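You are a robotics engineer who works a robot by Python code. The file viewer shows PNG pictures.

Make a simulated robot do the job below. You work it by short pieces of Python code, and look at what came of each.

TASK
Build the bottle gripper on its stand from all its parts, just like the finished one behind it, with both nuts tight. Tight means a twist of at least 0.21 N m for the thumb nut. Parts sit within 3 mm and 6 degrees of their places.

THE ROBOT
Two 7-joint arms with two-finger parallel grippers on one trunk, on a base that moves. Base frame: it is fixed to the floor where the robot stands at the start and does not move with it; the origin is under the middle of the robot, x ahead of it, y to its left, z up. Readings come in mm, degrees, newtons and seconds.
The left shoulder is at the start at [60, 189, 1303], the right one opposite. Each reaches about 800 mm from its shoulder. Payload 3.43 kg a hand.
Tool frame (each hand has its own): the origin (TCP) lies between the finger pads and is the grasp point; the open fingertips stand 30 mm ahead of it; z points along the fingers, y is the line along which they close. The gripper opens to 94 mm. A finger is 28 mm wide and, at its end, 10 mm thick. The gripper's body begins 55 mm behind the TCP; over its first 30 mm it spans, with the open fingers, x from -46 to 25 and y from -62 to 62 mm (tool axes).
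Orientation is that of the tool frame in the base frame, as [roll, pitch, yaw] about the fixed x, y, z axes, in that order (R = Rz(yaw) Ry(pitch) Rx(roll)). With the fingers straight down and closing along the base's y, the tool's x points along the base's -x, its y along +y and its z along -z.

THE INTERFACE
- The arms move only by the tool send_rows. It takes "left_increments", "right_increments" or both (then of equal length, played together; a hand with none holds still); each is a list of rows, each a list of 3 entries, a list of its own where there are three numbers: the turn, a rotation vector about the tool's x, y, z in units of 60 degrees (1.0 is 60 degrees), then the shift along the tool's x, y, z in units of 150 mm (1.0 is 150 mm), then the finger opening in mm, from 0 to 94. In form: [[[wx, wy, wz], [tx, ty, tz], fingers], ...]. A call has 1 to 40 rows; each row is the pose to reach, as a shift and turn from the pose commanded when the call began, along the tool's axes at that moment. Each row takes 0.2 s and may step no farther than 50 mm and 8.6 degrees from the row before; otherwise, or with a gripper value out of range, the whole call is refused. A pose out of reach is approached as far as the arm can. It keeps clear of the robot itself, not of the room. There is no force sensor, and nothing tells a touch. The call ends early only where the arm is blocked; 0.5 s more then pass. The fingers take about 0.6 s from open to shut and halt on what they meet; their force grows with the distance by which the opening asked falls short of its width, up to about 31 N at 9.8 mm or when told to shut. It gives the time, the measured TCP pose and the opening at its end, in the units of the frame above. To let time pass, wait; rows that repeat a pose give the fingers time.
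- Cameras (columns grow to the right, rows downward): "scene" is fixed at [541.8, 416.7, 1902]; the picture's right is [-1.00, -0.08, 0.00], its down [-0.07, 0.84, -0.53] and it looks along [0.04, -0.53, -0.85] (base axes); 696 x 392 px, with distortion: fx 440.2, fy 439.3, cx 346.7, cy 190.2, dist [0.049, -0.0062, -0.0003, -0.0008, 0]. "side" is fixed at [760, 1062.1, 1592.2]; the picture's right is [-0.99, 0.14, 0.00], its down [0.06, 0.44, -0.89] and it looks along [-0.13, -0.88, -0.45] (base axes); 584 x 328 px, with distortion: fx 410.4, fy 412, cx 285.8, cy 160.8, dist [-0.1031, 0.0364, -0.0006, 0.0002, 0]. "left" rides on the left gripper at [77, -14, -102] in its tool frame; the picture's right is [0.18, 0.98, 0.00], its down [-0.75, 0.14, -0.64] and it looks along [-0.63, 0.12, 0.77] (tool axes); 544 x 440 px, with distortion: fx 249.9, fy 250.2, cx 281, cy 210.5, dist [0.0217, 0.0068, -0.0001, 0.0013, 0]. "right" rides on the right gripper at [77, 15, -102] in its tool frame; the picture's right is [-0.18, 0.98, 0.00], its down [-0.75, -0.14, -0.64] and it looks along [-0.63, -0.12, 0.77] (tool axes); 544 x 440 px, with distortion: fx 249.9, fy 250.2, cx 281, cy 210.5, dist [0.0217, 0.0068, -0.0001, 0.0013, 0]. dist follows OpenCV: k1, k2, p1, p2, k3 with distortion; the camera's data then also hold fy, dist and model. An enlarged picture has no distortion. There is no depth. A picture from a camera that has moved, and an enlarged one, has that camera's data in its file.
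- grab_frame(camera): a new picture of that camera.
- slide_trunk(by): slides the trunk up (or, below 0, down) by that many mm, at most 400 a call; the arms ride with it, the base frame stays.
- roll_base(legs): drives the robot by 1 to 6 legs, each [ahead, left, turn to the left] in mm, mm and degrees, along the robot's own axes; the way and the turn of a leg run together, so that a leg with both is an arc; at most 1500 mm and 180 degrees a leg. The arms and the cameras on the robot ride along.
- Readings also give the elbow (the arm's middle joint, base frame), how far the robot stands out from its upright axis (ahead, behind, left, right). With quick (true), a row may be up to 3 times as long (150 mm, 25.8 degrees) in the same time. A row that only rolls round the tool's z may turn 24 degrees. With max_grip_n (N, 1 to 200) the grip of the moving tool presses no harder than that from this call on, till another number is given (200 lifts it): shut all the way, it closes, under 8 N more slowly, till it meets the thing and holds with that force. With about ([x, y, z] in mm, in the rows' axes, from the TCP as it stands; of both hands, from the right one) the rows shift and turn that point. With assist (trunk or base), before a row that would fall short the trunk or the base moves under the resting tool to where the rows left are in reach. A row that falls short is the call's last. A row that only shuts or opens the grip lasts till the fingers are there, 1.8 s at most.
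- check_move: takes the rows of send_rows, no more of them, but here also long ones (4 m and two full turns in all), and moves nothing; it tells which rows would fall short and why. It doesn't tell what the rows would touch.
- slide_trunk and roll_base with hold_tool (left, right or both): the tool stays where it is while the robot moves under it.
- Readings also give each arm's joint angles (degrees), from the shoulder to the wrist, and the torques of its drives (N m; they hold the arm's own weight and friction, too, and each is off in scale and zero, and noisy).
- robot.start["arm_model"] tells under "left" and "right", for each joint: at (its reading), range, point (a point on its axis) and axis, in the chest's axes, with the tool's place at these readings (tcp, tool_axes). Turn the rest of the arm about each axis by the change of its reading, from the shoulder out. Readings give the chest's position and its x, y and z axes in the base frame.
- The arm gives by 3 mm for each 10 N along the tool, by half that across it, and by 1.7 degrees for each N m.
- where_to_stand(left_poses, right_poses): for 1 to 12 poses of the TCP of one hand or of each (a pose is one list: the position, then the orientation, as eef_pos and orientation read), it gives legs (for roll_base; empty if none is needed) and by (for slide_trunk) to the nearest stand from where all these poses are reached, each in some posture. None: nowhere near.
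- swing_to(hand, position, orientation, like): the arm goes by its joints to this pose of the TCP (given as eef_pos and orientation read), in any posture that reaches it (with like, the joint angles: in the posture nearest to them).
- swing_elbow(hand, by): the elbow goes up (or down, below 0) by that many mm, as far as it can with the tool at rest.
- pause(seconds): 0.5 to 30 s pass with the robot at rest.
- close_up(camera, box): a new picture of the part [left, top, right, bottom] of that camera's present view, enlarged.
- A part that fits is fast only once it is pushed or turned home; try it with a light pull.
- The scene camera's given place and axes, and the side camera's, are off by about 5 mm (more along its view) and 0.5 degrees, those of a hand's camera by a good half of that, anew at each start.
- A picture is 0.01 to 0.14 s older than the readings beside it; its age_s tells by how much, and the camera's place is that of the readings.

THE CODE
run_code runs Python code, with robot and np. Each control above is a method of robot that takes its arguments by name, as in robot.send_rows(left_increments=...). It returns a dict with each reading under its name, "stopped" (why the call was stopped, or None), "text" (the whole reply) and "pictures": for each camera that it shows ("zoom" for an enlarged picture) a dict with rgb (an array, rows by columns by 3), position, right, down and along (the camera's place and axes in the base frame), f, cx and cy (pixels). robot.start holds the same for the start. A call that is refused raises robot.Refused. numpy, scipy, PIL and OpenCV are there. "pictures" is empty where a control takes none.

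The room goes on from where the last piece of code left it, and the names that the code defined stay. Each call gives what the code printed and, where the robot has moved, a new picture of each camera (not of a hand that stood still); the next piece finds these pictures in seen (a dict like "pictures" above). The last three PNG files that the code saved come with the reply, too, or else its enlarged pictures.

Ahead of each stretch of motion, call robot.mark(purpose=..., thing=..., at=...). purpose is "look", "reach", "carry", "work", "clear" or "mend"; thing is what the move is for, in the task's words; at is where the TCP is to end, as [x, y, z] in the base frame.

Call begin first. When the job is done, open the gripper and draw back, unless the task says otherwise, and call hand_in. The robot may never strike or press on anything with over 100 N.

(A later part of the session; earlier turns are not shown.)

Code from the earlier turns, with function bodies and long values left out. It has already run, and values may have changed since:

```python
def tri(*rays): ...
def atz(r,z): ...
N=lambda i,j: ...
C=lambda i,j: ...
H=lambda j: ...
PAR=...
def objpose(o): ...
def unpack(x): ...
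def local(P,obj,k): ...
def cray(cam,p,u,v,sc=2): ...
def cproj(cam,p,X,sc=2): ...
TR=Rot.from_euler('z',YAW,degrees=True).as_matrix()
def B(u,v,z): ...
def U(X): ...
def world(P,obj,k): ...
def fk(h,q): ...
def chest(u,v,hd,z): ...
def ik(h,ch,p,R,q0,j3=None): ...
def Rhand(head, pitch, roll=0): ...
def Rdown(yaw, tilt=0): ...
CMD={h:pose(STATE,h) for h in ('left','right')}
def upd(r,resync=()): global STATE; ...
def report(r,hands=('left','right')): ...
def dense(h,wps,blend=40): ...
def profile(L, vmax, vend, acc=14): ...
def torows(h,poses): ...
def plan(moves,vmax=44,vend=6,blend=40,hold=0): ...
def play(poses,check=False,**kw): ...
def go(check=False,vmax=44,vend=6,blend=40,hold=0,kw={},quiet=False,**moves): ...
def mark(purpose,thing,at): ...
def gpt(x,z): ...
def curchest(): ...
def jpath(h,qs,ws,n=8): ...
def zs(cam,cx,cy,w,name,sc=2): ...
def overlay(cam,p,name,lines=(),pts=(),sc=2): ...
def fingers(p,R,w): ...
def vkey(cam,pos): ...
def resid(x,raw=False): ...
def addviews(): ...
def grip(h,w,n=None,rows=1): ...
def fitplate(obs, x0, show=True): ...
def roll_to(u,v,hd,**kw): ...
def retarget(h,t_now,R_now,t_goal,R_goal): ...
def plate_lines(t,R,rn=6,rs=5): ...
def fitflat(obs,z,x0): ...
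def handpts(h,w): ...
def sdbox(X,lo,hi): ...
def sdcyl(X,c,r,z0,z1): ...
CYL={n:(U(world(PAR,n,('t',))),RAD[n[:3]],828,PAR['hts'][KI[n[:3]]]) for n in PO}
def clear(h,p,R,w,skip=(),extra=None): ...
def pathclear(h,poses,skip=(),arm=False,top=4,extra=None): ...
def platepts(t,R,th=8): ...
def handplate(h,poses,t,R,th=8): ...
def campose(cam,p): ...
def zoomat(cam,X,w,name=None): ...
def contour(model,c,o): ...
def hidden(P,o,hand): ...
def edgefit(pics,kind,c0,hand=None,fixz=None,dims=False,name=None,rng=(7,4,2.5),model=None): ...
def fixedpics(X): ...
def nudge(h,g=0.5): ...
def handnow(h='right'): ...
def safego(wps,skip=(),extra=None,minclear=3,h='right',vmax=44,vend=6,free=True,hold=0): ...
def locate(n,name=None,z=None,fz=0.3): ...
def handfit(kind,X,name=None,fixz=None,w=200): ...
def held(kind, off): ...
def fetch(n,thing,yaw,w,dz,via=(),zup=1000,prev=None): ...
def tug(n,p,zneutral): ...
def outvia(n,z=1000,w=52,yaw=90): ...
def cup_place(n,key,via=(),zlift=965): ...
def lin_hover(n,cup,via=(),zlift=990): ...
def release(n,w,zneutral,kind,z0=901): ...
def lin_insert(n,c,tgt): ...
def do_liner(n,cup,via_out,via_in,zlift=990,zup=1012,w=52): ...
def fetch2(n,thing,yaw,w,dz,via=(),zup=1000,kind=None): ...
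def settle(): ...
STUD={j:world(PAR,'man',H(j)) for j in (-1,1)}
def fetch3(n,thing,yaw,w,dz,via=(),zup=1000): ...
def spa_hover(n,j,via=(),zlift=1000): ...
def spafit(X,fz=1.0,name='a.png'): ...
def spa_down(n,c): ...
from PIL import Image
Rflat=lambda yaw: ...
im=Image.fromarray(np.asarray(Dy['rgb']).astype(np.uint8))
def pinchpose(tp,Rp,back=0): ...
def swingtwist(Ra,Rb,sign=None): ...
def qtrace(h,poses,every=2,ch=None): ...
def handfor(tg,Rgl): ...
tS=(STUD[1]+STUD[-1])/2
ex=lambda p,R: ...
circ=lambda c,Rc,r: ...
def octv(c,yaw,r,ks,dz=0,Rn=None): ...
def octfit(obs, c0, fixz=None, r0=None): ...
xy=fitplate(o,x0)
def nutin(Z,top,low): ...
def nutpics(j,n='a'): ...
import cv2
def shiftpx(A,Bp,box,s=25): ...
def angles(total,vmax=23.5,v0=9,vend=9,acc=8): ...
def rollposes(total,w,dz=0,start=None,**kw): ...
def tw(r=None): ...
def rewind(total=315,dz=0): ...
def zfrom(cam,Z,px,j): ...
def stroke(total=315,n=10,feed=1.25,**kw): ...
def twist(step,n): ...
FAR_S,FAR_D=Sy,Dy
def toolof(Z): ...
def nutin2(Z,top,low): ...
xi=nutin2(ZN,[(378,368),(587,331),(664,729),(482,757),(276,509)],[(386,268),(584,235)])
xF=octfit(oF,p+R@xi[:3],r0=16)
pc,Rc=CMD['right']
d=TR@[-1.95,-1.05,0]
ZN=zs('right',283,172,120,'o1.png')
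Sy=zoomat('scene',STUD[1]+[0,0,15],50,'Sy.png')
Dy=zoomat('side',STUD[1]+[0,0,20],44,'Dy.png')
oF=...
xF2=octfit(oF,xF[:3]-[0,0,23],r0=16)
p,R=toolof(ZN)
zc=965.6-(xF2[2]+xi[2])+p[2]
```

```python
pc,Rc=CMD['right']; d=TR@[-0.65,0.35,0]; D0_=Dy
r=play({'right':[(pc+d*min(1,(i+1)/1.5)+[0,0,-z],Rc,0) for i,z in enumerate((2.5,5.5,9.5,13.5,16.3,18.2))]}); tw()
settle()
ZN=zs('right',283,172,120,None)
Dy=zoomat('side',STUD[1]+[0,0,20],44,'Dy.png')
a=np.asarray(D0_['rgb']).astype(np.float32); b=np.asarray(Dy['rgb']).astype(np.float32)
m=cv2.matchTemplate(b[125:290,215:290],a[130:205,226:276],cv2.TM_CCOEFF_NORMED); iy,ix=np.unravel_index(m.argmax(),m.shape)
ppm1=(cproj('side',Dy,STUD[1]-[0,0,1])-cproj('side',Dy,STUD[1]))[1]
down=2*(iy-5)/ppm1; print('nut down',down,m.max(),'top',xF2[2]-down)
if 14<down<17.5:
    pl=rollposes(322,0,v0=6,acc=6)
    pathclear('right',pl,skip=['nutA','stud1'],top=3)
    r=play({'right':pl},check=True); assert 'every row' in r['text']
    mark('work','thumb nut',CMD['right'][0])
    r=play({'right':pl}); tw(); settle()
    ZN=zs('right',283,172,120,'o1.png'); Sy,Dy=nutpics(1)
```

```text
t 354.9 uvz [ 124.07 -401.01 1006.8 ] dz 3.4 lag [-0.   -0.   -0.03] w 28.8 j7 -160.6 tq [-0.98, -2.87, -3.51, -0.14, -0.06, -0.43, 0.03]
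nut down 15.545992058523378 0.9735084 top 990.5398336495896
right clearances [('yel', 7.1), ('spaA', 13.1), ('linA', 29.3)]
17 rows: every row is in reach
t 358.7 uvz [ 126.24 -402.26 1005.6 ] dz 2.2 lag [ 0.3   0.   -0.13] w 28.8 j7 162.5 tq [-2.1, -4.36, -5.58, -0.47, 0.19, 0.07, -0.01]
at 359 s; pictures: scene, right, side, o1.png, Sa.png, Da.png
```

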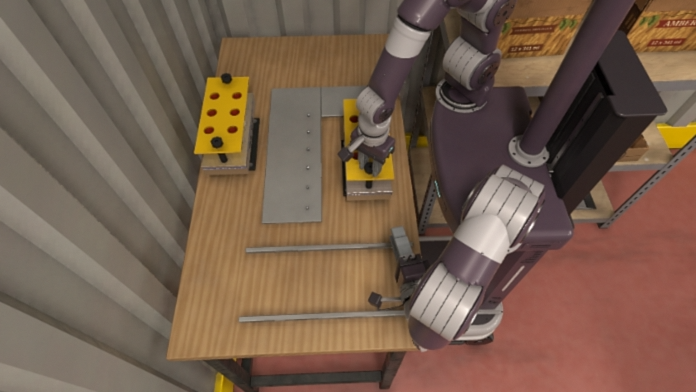

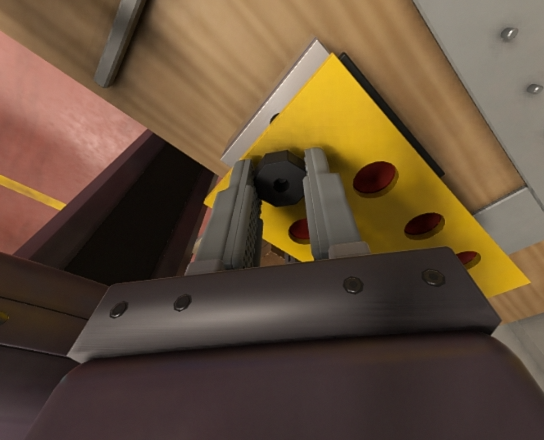

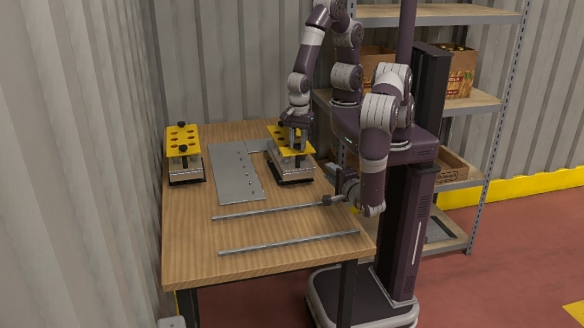

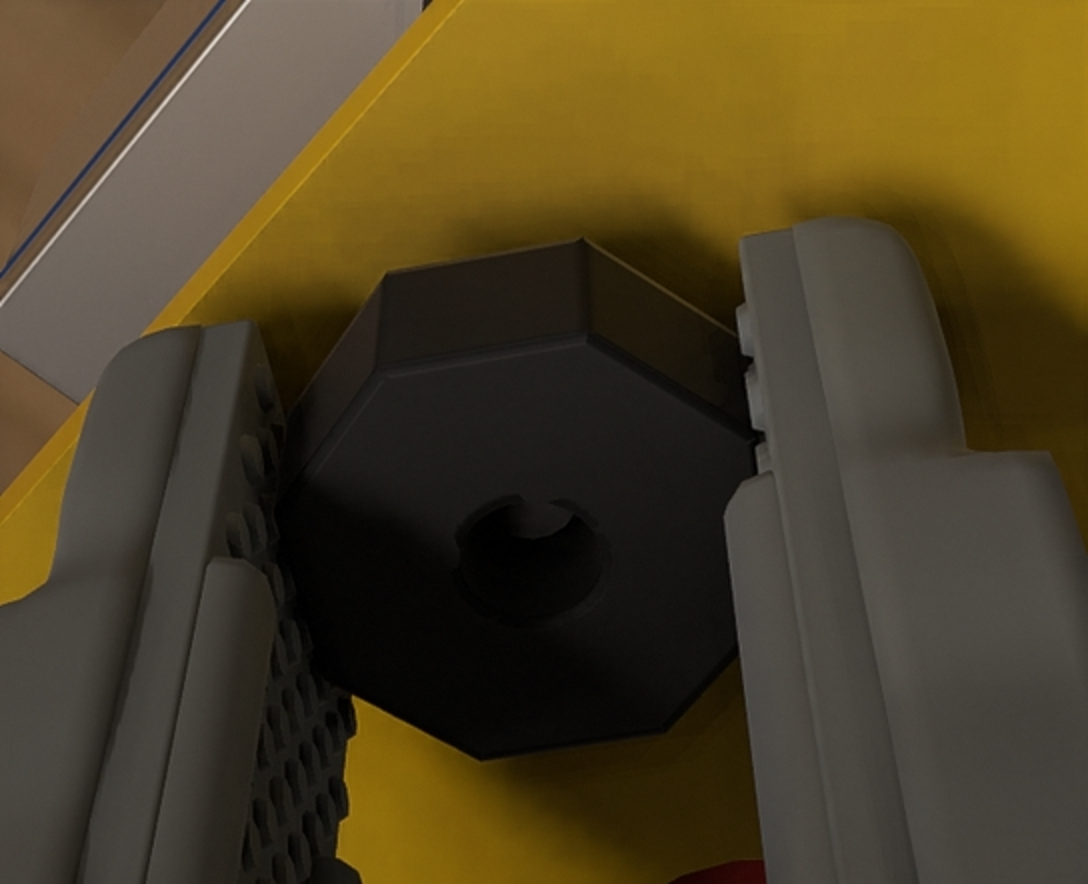

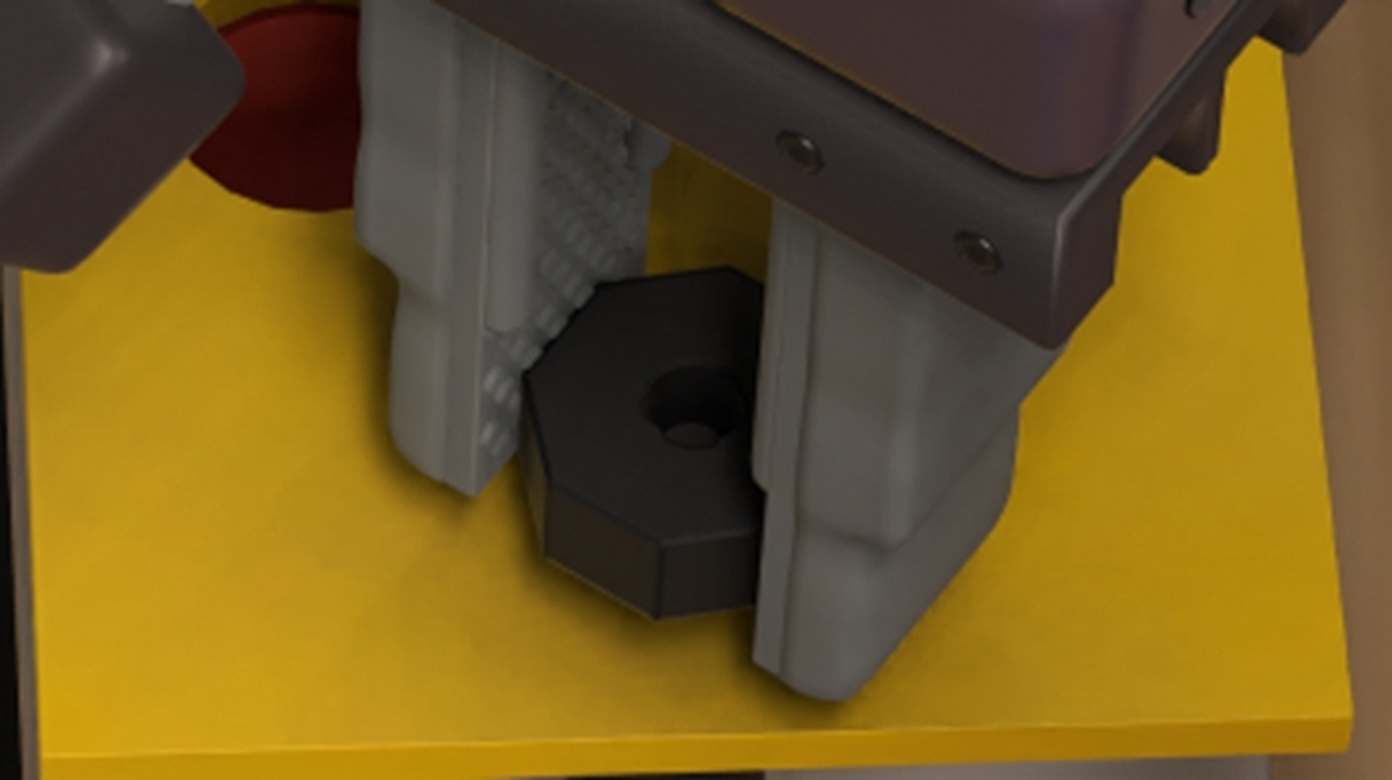

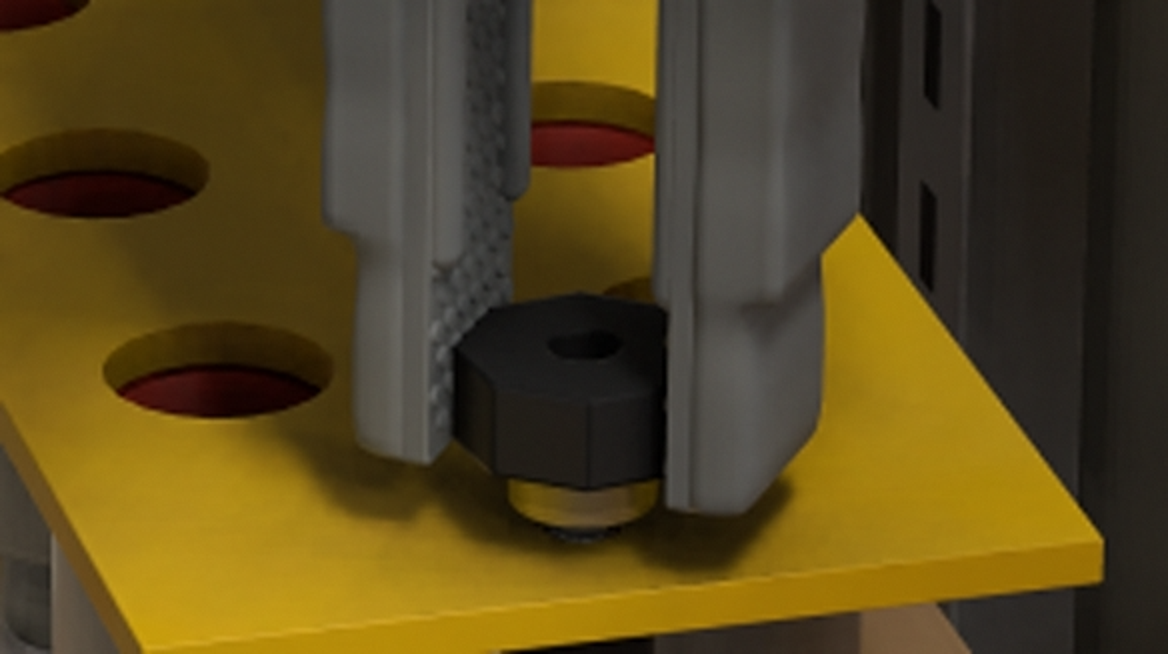

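```python
print('top z',zfrom('scene',Sy,(696,406),1),zfrom('side',Dy,(585,346),1))
S1,D1=Sy,Dy; tot=322
pc,Rc=CMD['right']
pl=[(pc,Rc,43)]+[(p+TR@np.array([0.6,0.4,0])*min(1,i/10),R,w) for i,(p,R,w) in enumerate(rollposes(-315,43,dz=1.2,v0=12,vend=12,acc=12))]
r=play({'right':pl}); tw()
for k in range(3):
    r=stroke(); tot+=315; settle()
    Sy,Dy=nutpics(1)
    s=shiftpx(D1,Dy,(480,310,650,470),s=18); ppm1=(cproj('side',Dy,STUD[1]-[0,0,1])-cproj('side',Dy,STUD[1]))[1]; print(tot,'down',s[1]/ppm1,s[2])
    if abs(r['right_joint torques'][6])>0.12 or k==2: break
    rewind()
ZN=zs('right',283,172,120,'o1.png')
```

```text
top z 989.4799999999914 989.5199999999913
t 362.7 uvz [ 126.3  -400.86 1003.8 ] dz -0.8 lag [0.2  0.1  0.07] w 43.2 j7 -153.5 tq [-0.53, -7.41, -7.58, -1.29, -0.13, 0.0, -0.01]
t 367.7 uvz [ 125.81 -401.61 1002.1 ] dz -1.4 lag [ 0.1   0.3  -0.03] w 29.0 j7 161.8 tq [-1.25, -7.57, -7.68, -1.74, 0.1, -0.22, -0.03]
637 down 1.0223465755038328 0.98464787
t 371.6 uvz [ 124.21 -399.81 1003.3 ] dz -0.2 lag [ 0.1  -0.2   0.27] w 43.2 j7 -153.1 tq [0.08, -6.43, -7.08, -1.65, -0.09, -0.03, -0.06]
t 376.8 uvz [ 124.52 -402.36 1001.5 ] dz -0.9 lag [ 0.   -0.1  -0.23] w 29.3 j7 161.9 tq [-1.12, -7.79, -8.17, -2.02, 0.05, -0.36, -0.06]
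952 down 2.1463545922772655 0.9874679
t 380.6 uvz [ 126.41 -400.77 1004.4 ] dz 2.0 lag [ 0.3  -0.    0.17] w 43.2 j7 -153.3 tq [-0.47, -6.56, -7.76, -1.57, -0.16, 0.08, 0.0]
t 385.5 uvz [ 125.87 -402.01 1000.6 ] dz -0.7 lag [ 0.3   0.   -0.13] w 29.4 j7 162.6 tq [-2.03, -6.23, -6.33, -0.59, 0.26, 0.23, 0.0]
1267 down 3.2209699079248666 0.9816855
at 385 s; pictures: scene, right, side, Sa.png, Da.png, o1.png
```

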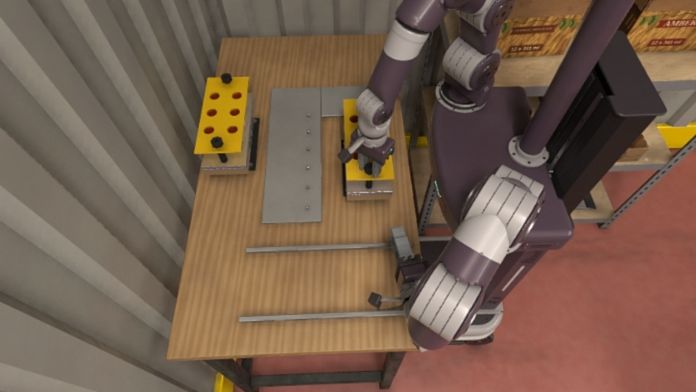

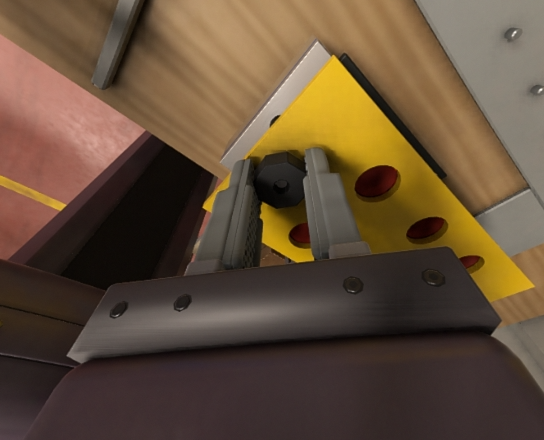

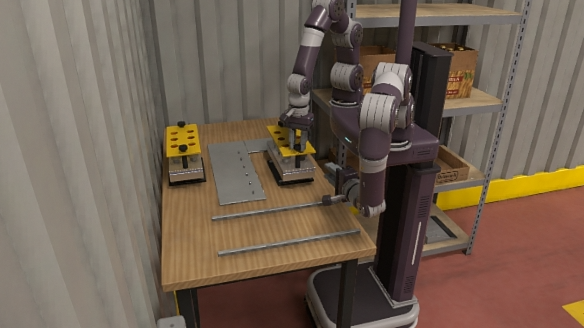

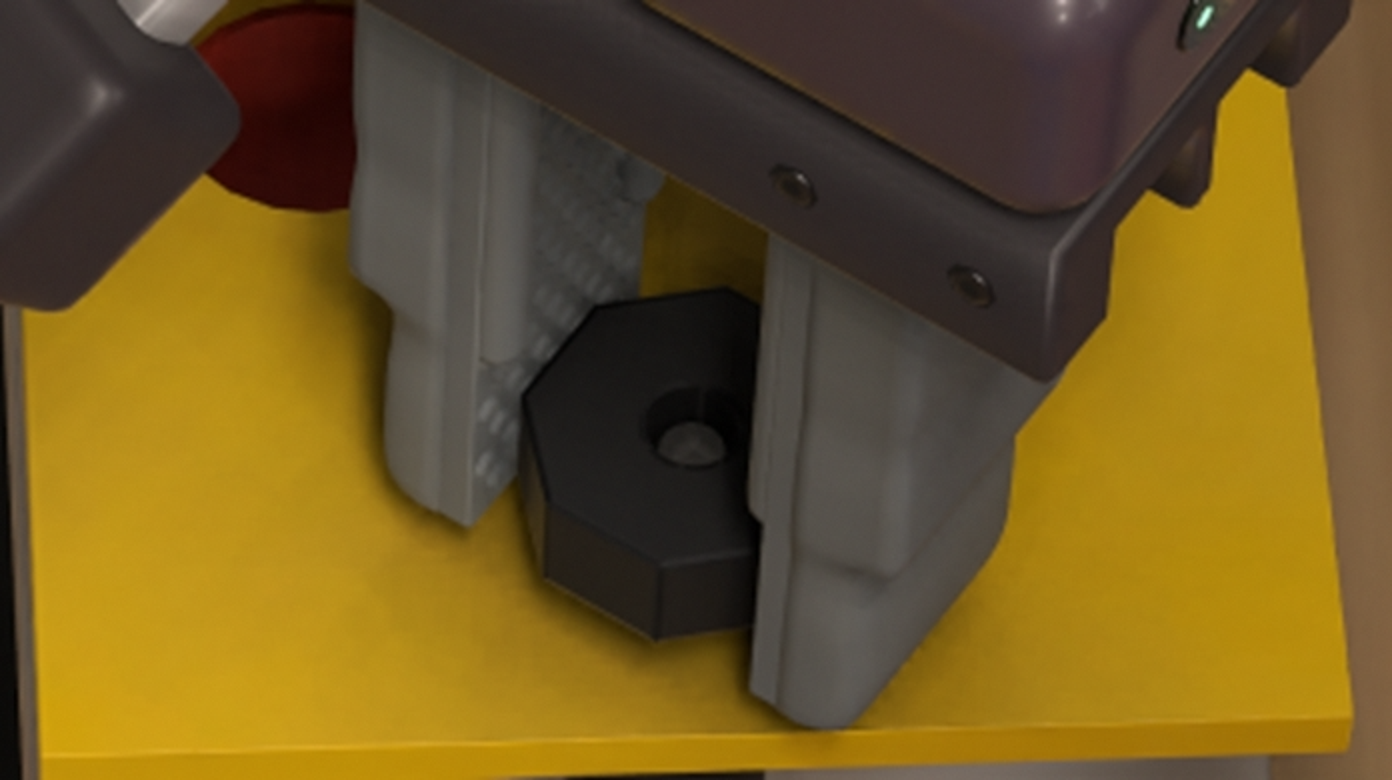

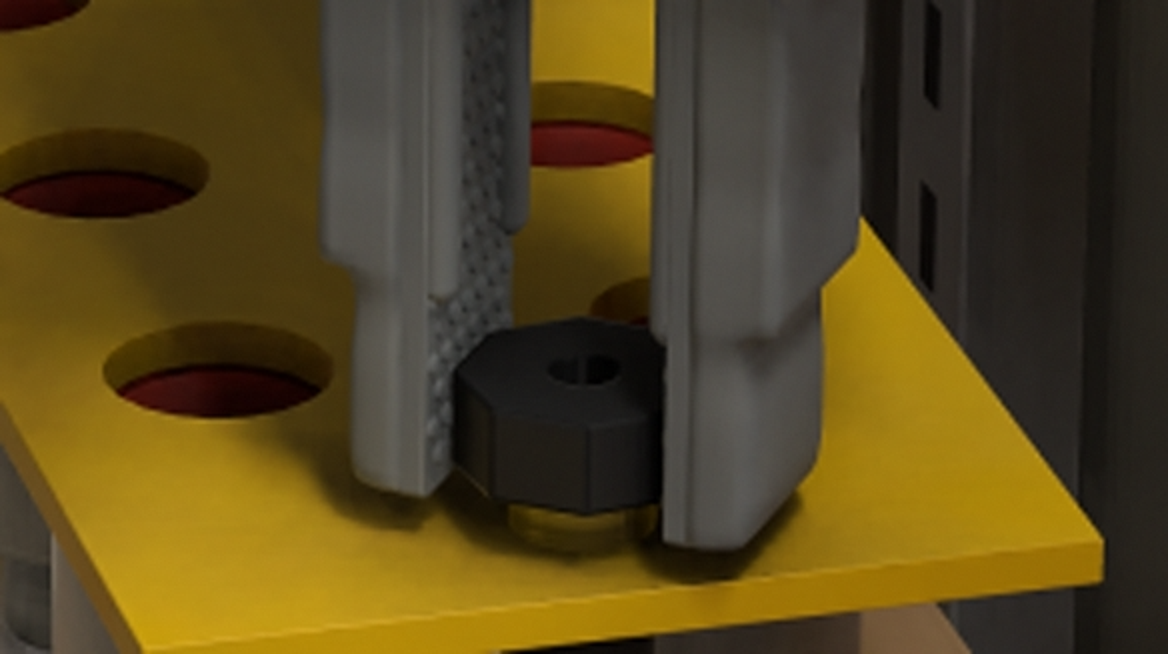

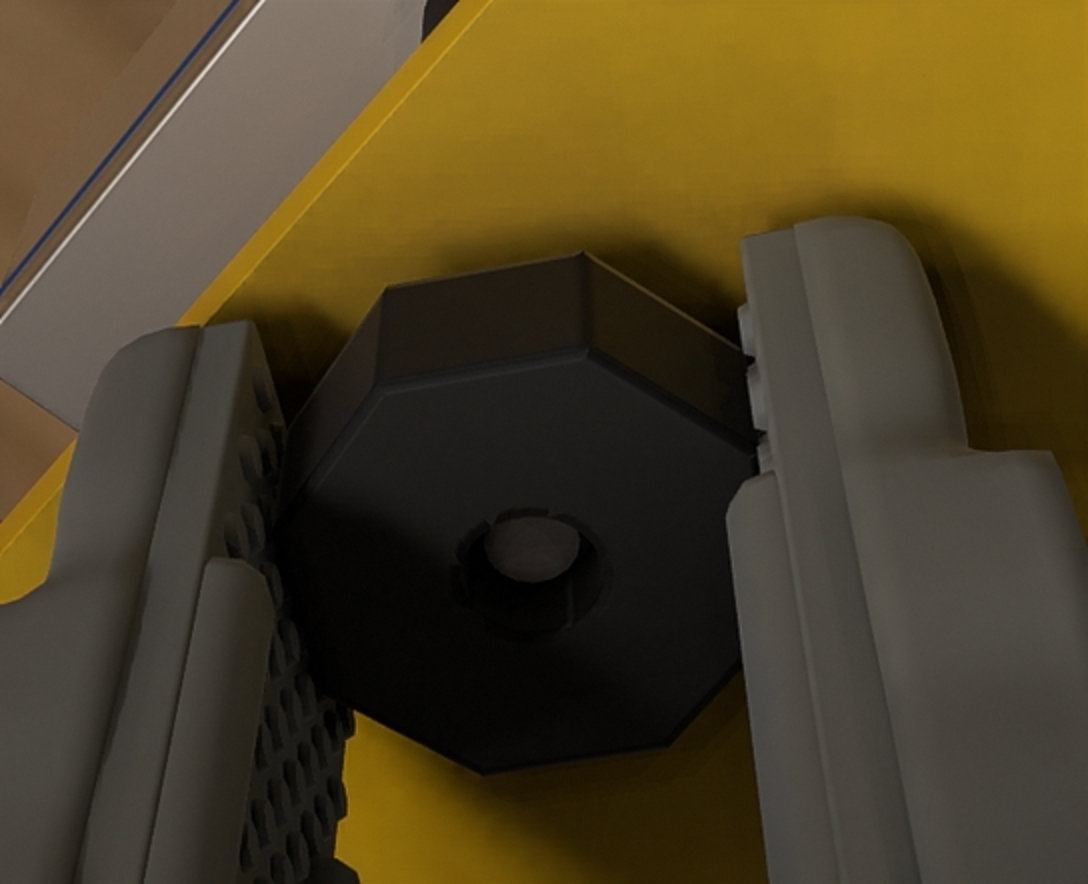

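```python
rewind(); LOG2=[]
r=stroke(210,n=24,vmax=20,vend=6); tot+=210; tq=r['right_joint torques'][6]; LOG2.append((tot,tq))
while tq<0.33 and r['right_gripper_width']<29.7:
    room=168-r['right_joint angles'][6]
    step=min(max((0.35-tq)/0.0024*0.8,12),55,room)
    if step<6: break
    r=play({'right':rollposes(step,0,vmax=12,v0=8,vend=4)}); tw(); tot+=step; tq=r['right_joint torques'][6]; LOG2.append((round(tot),tq))
print(LOG2)
settle(); Sy,Dy=nutpics(1); ZN=zs('right',283,172,120,'o1.png')
```

```text
t 389.4 uvz [ 125.76 -400.29 1000.4 ] dz -0.9 lag [-0.1   0.2  -0.13] w 43.5 j7 -154.0 tq [-0.27, -7.3, -7.36, -1.26, -0.12, -0.05, 0.0]
t 393.3 uvz [ 127.02 -401.64 1000.9 ] dz 0.3 lag [ 0.   -0.1  -0.33] w 28.7 j7 56.5 tq [-1.55, -6.78, -6.43, -0.47, 0.41, 0.2, 0.14]
t 394.8 uvz [ 126.32 -402.47 1000.8 ] dz 0.2 lag [-0.    0.    0.17] w 28.7 j7 111.5 tq [-1.64, -6.15, -6.45, -0.5, 0.56, 0.27, 0.27]
t 395.8 uvz [ 126.03 -402.33 1000.7 ] dz 0.1 lag [0.   0.1  0.54] w 28.7 j7 137.9 tq [-1.77, -6.51, -6.31, -0.54, 0.48, 0.13, 0.3]
t 396.7 uvz [ 125.85 -402.21 1000.7 ] dz 0.1 lag [0.  0.1 0.3] w 28.7 j7 154.9 tq [-1.48, -6.78, -6.4, -0.21, 0.54, 0.14, 0.36]
[(1477, 0.14), (1532, 0.27), (1559, 0.3), (1575, 0.36)]
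at 397 s; pictures: scene, right, side, Sa.png, Da.png, o1.png
```

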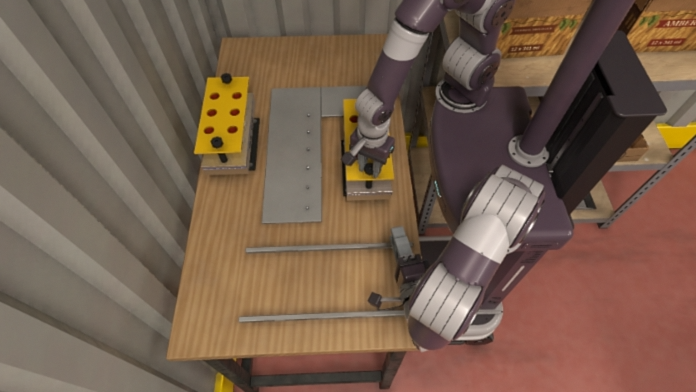

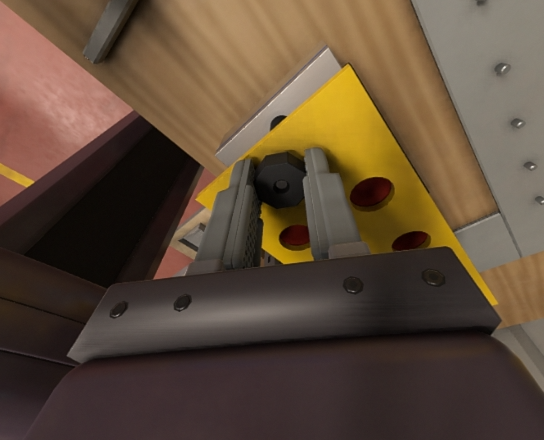

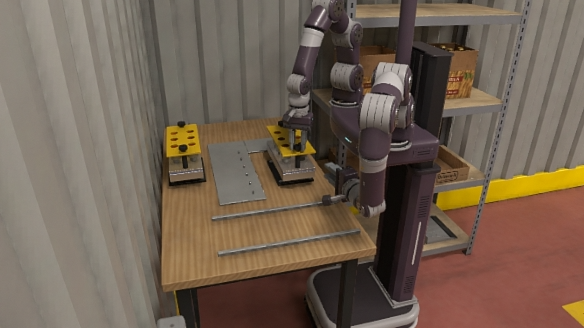

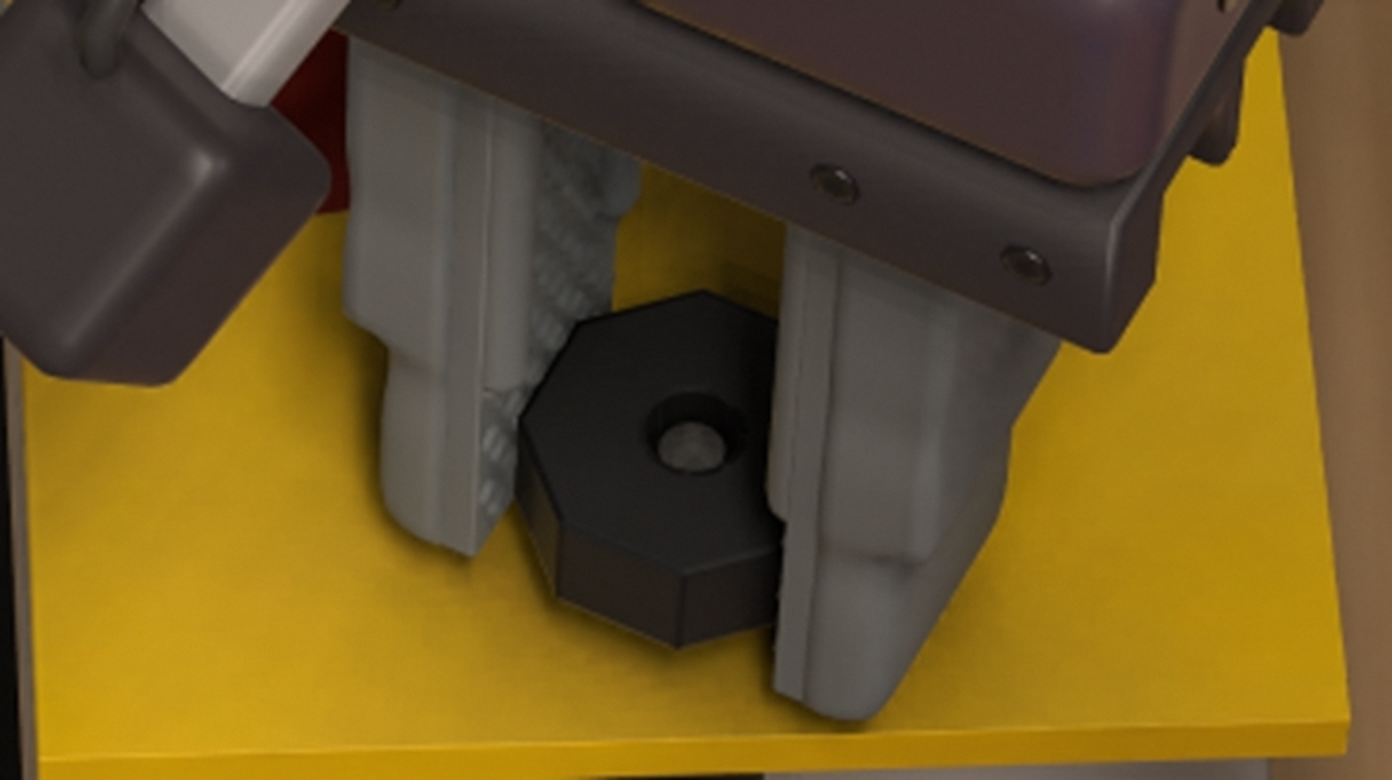

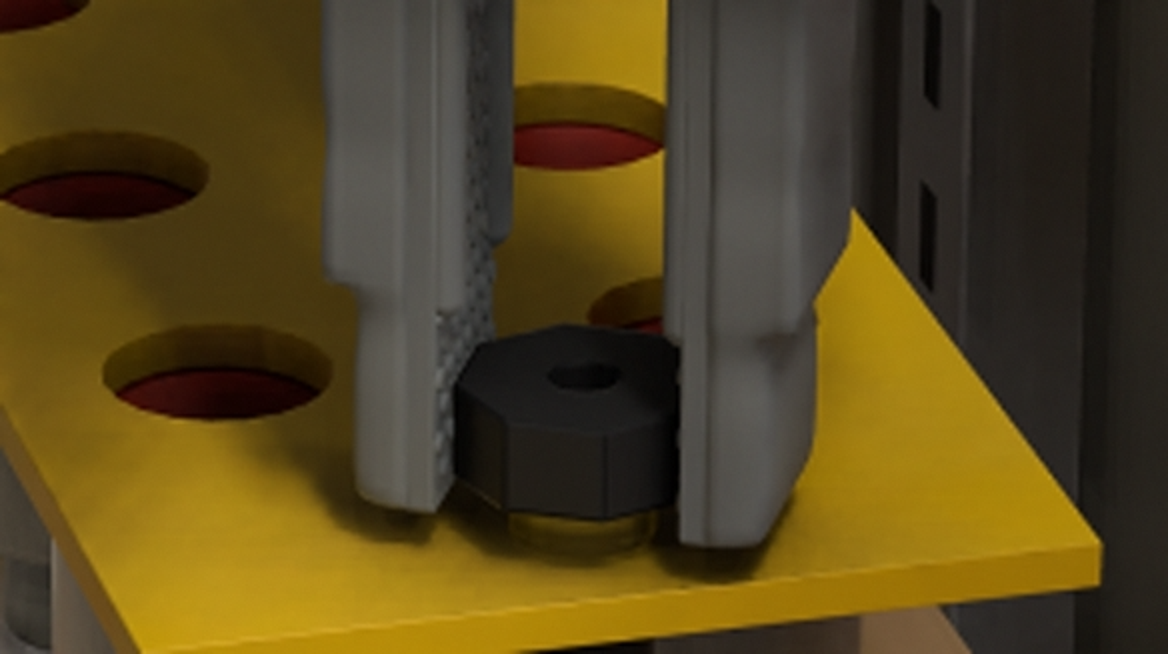

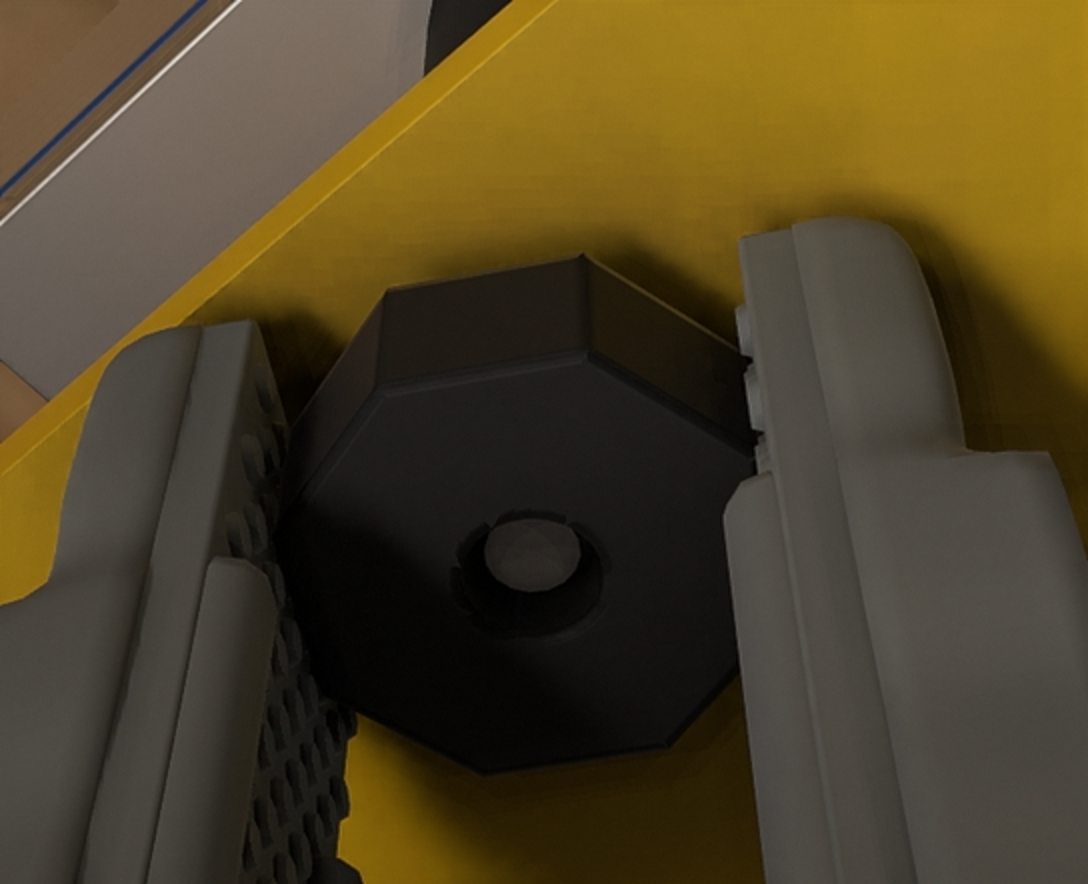

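```python
pc,Rc=CMD['right']
CYL['nutA']=(U(STUD[1]),16,965,985)
pk=B(305,-470,1120)
mark('clear','thumb nut',pk)
grip('right',46,n=200)
safego([(pc+[0,0,55],Rc,50,25),(pk,Rdown(-80),70)],skip=['nutA'],vend=8,minclear=3)
settle()
Xc=np.r_[tS[:2],945]
Sy=zoomat('scene',Xc,170,'Sy.png'); Dy=zoomat('side',np.r_[tS[:2],925]+TR@[170,0,0],190,'Dy.png')
LL=zoomat('left',np.r_[STUD[1][:2],930],200,None)
im=Image.fromarray(np.asarray(LL['rgb']).astype(np.uint8)).rotate(90,expand=True); im.resize((im.width*2,im.height*2),Image.BICUBIC).save('o1.png')
```

```text
width 46.2 t 397.3 [-0.2, -6.88, -7.69, -1.47, -0.13, 0.05, -0.02]
right clearances [('yel', 4.3), ('linB', 15.0), ('spaA', 16.0)]
Traceback (most recent call last):
  File "code140", line 7, in <module>
    safego([(pc+[0,0,55],Rc,50,25),(pk,Rdown(-80),70)],skip=['nutA'],vend=8,minclear=3)
    ~~~~~~^^^^^^^^^^^^^^^^^^^^^^^^^^^^^^^^^^^^^^^^^^^^^^^^^^^^^^^^^^^^^^^^^^^^^^^^^^^^^
  File "code60", line 12, in safego
    assert 'every row' in r['text'],r['text']
           ^^^^^^^^^^^^^^^^^^^^^^^^
AssertionError: right hand would fall short: row 9, 10 (row 9: joint 6 at its end (1 is at the shoulder); short by 8.0 mm and 1.0 degrees; the last pose is in reach with the trunk moved by 50.0 mm; with assist the robot looks for a place from which the rows are in reach)
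at 397 s; pictures: scene, right, side
```

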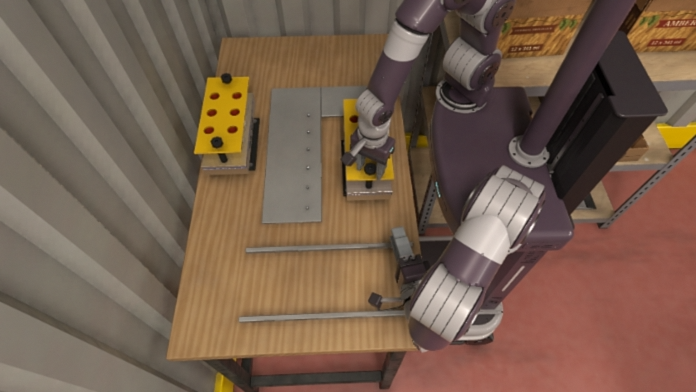

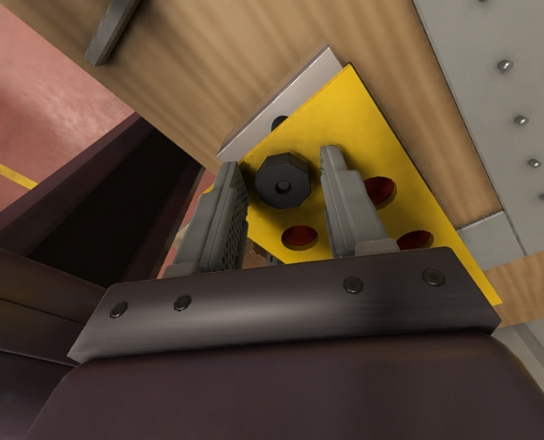

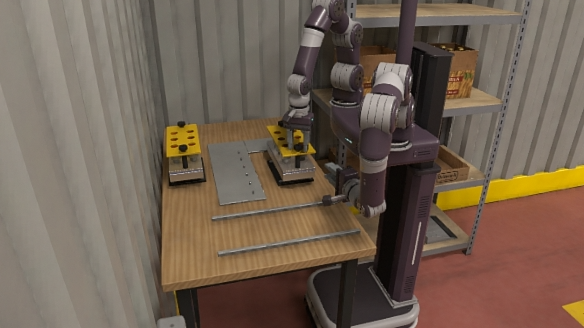

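```python
pk=B(320,-560,1062)
mark('clear','thumb nut',pk)
safego([(pc+[0,0,58],Rc,50,22),(pk,Rdown(-90),70)],skip=['nutA'],vend=8,minclear=3)
settle()
Xc=np.r_[tS[:2],945]
Sy=zoomat('scene',Xc,170,'Sy.png'); Dy=zoomat('side',np.r_[tS[:2],925]+TR@[190,0,0],190,'Dy.png')
LL=zoomat('left',np.r_[STUD[1][:2],930],200,None)
im=Image.fromarray(np.asarray(LL['rgb']).astype(np.uint8)).rotate(90,expand=True); im.resize((im.width*2,im.height*2),Image.BICUBIC).save('o1.png')
```

```text
right clearances [('yel', 4.3), ('linB', 15.0), ('spaA', 16.0)]
t 400.2 stopped None base [-174.11 -373.38] -0.4 chest z 1176.7
right uvz [ 321.47 -559.72 1061.9 ] err [ 1.47  0.28 -0.1 ] [-0.    0.    0.04] w 69.8 q [-0.2, 25.1, 18.5, 85.9, 0.1, 50.6, 89.7] tq [-0.19, -10.97, -9.56, -3.05, -0.2, 0.1, 0.02]
at 400 s; pictures: scene, right, side, Sy.png, Dy.png, o1.png
```

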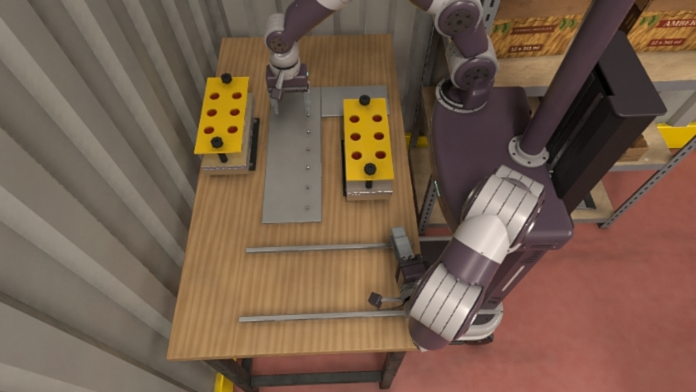

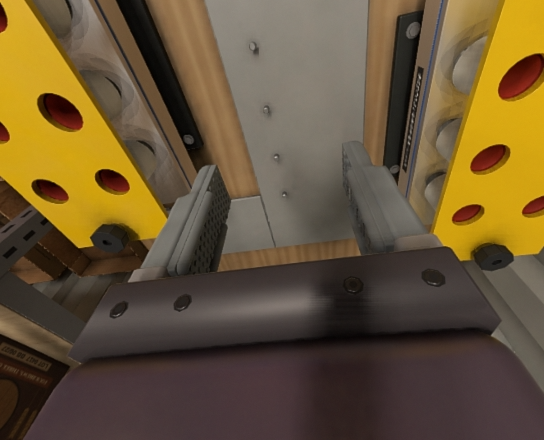

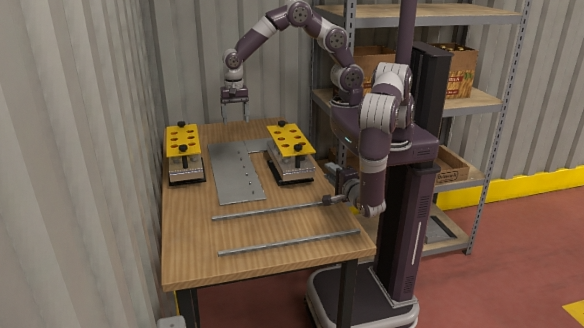

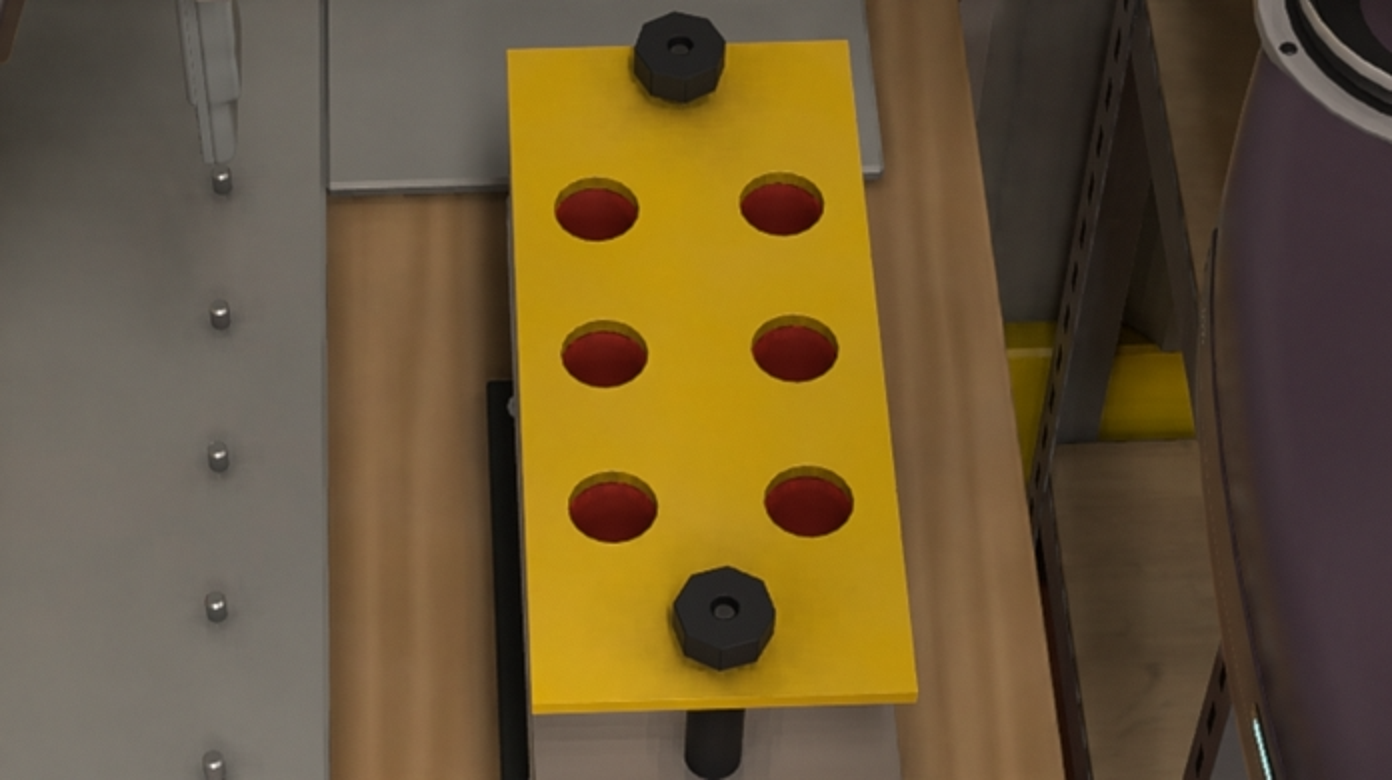

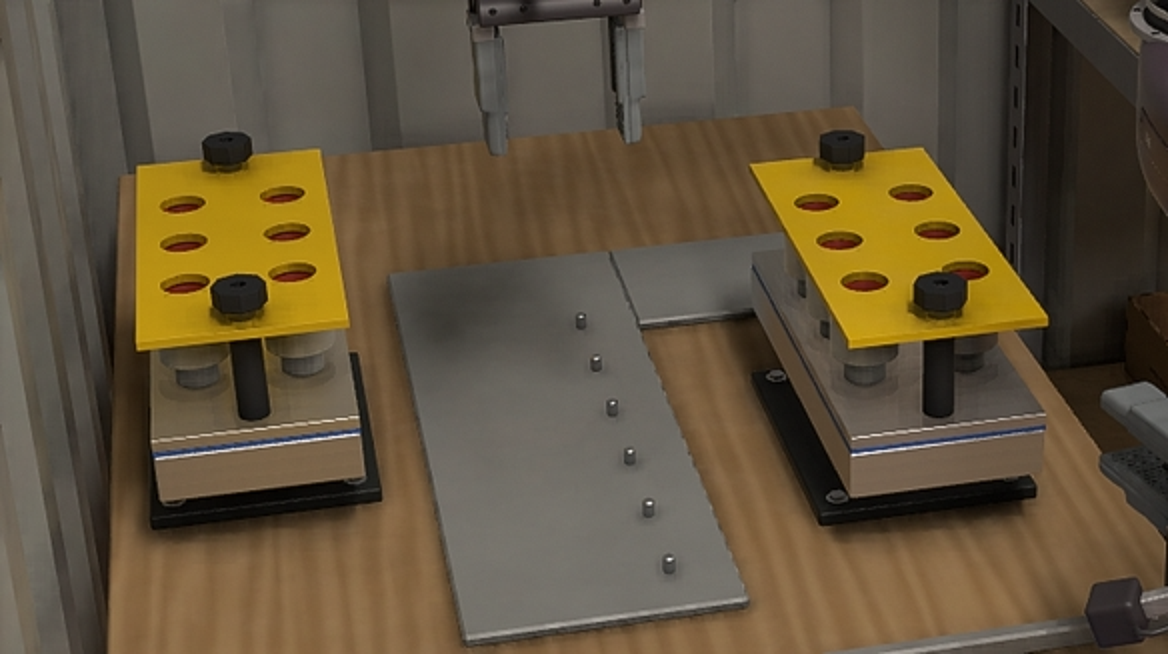

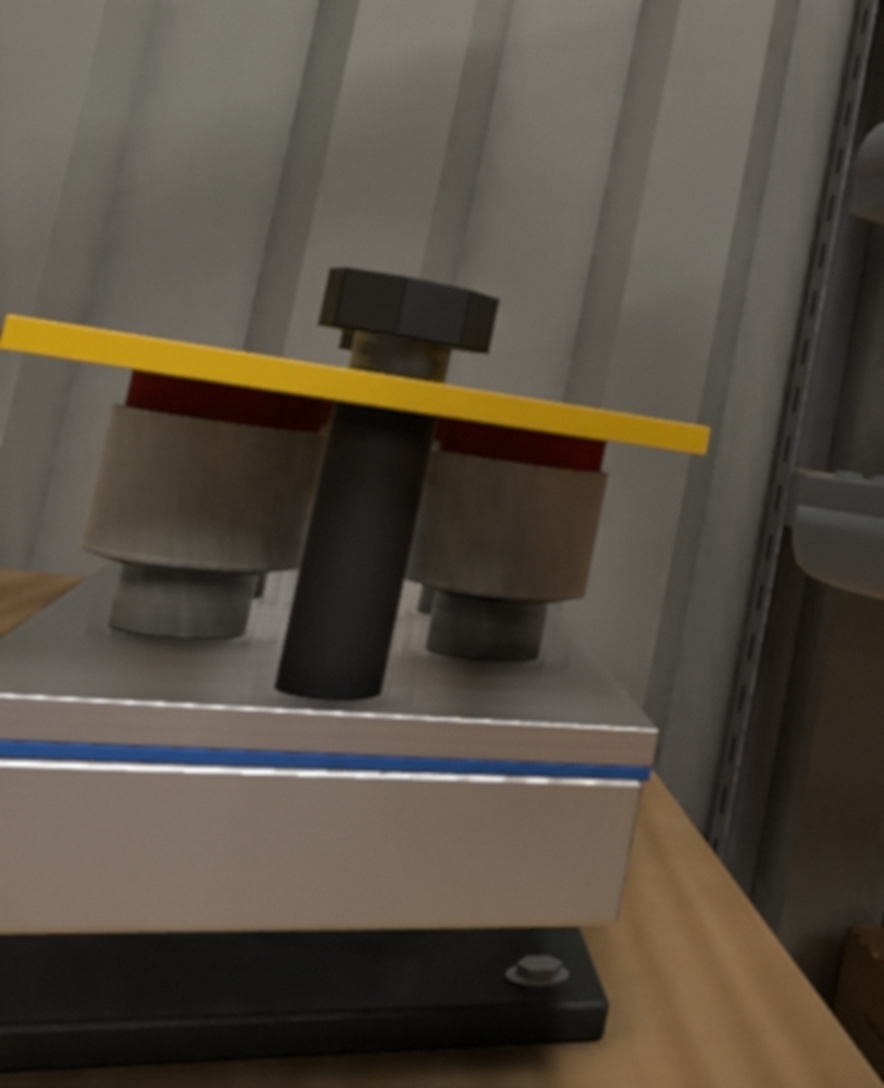

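```python
o=[('scene',Sy,{C(1,-1):(507,50),C(-1,-1):(848,40),C(1,1):(532,703),C(-1,1):(918,692),N(1,-1):(596.5,209),N(1,0):(604.5,353.5),N(1,1):(613,507),N(-1,1):(809,501),N(-1,0):(795,348),N(-1,-1):(782,204)}),
   ('side',Dy,{C(1,-1):(749,164),C(-1,-1):(923,147),C(1,1):(849,343),C(-1,1):(1048,319),N(1,-1):(816,202),N(1,0):(839.5,241),N(1,1):(864.5,282),N(-1,-1):(910.5,192.5),N(-1,0):(937,230)})]
xy=fitplate(o,xy); print('stand centre',U(tS),'model plate top',U(world(PAR,'mod',C(1,1)))[2],'model nut top',U(world(PAR,'mod',H(1)))[2])
for j,a_,b_ in ((1,(724.5,607),(939,284)),(-1,(680,45),(842,137))):
    Xs,e=tri(cray('scene',Sy,*a_),cray('side',Dy,*b_)); print('nut',j,U(Xs),round(e,2))
S_,D_=nutpics(-1)
print('far nut shift px',shiftpx(FAR_S,S_,(520,300,880,650),s=10),'plate corner',shiftpx(FAR_D,D_,(900,380,1020,480),s=10))
g=robot.grab_frame(camera='scene')['pictures']['scene']
im=Image.fromarray(np.hstack([np.asarray(robot.start['pictures']['scene']['rgb'])[:,140:460],np.asarray(g['rgb'])[:,140:460]]).astype(np.uint8)); im.resize((im.width*2,im.height*2),Image.LANCZOS).save('o1.png')
```

```text
plate uvz [ 125.96 -518.22  965.16] yaw -0.25 tilts [-0.19  0.06] rms px 0.57
stand centre [ 126.24 -518.51  982.  ] model plate top 966.7390690976413 model nut top 987.1049770502536
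nut 1 [ 126.51 -401.53  984.24] 0.4
nut -1 [ 126.42 -635.07  986.74] 0.13
far nut shift px (np.float64(-0.0760999545454979), np.float64(0.9336748123168945), np.float32(0.99344194)) plate corner (np.float64(0.09976173937320709), np.float64(-0.20838722586631775), np.float32(0.9769136))
at 400 s; pictures: Sa.png, Da.png, o1.png
```

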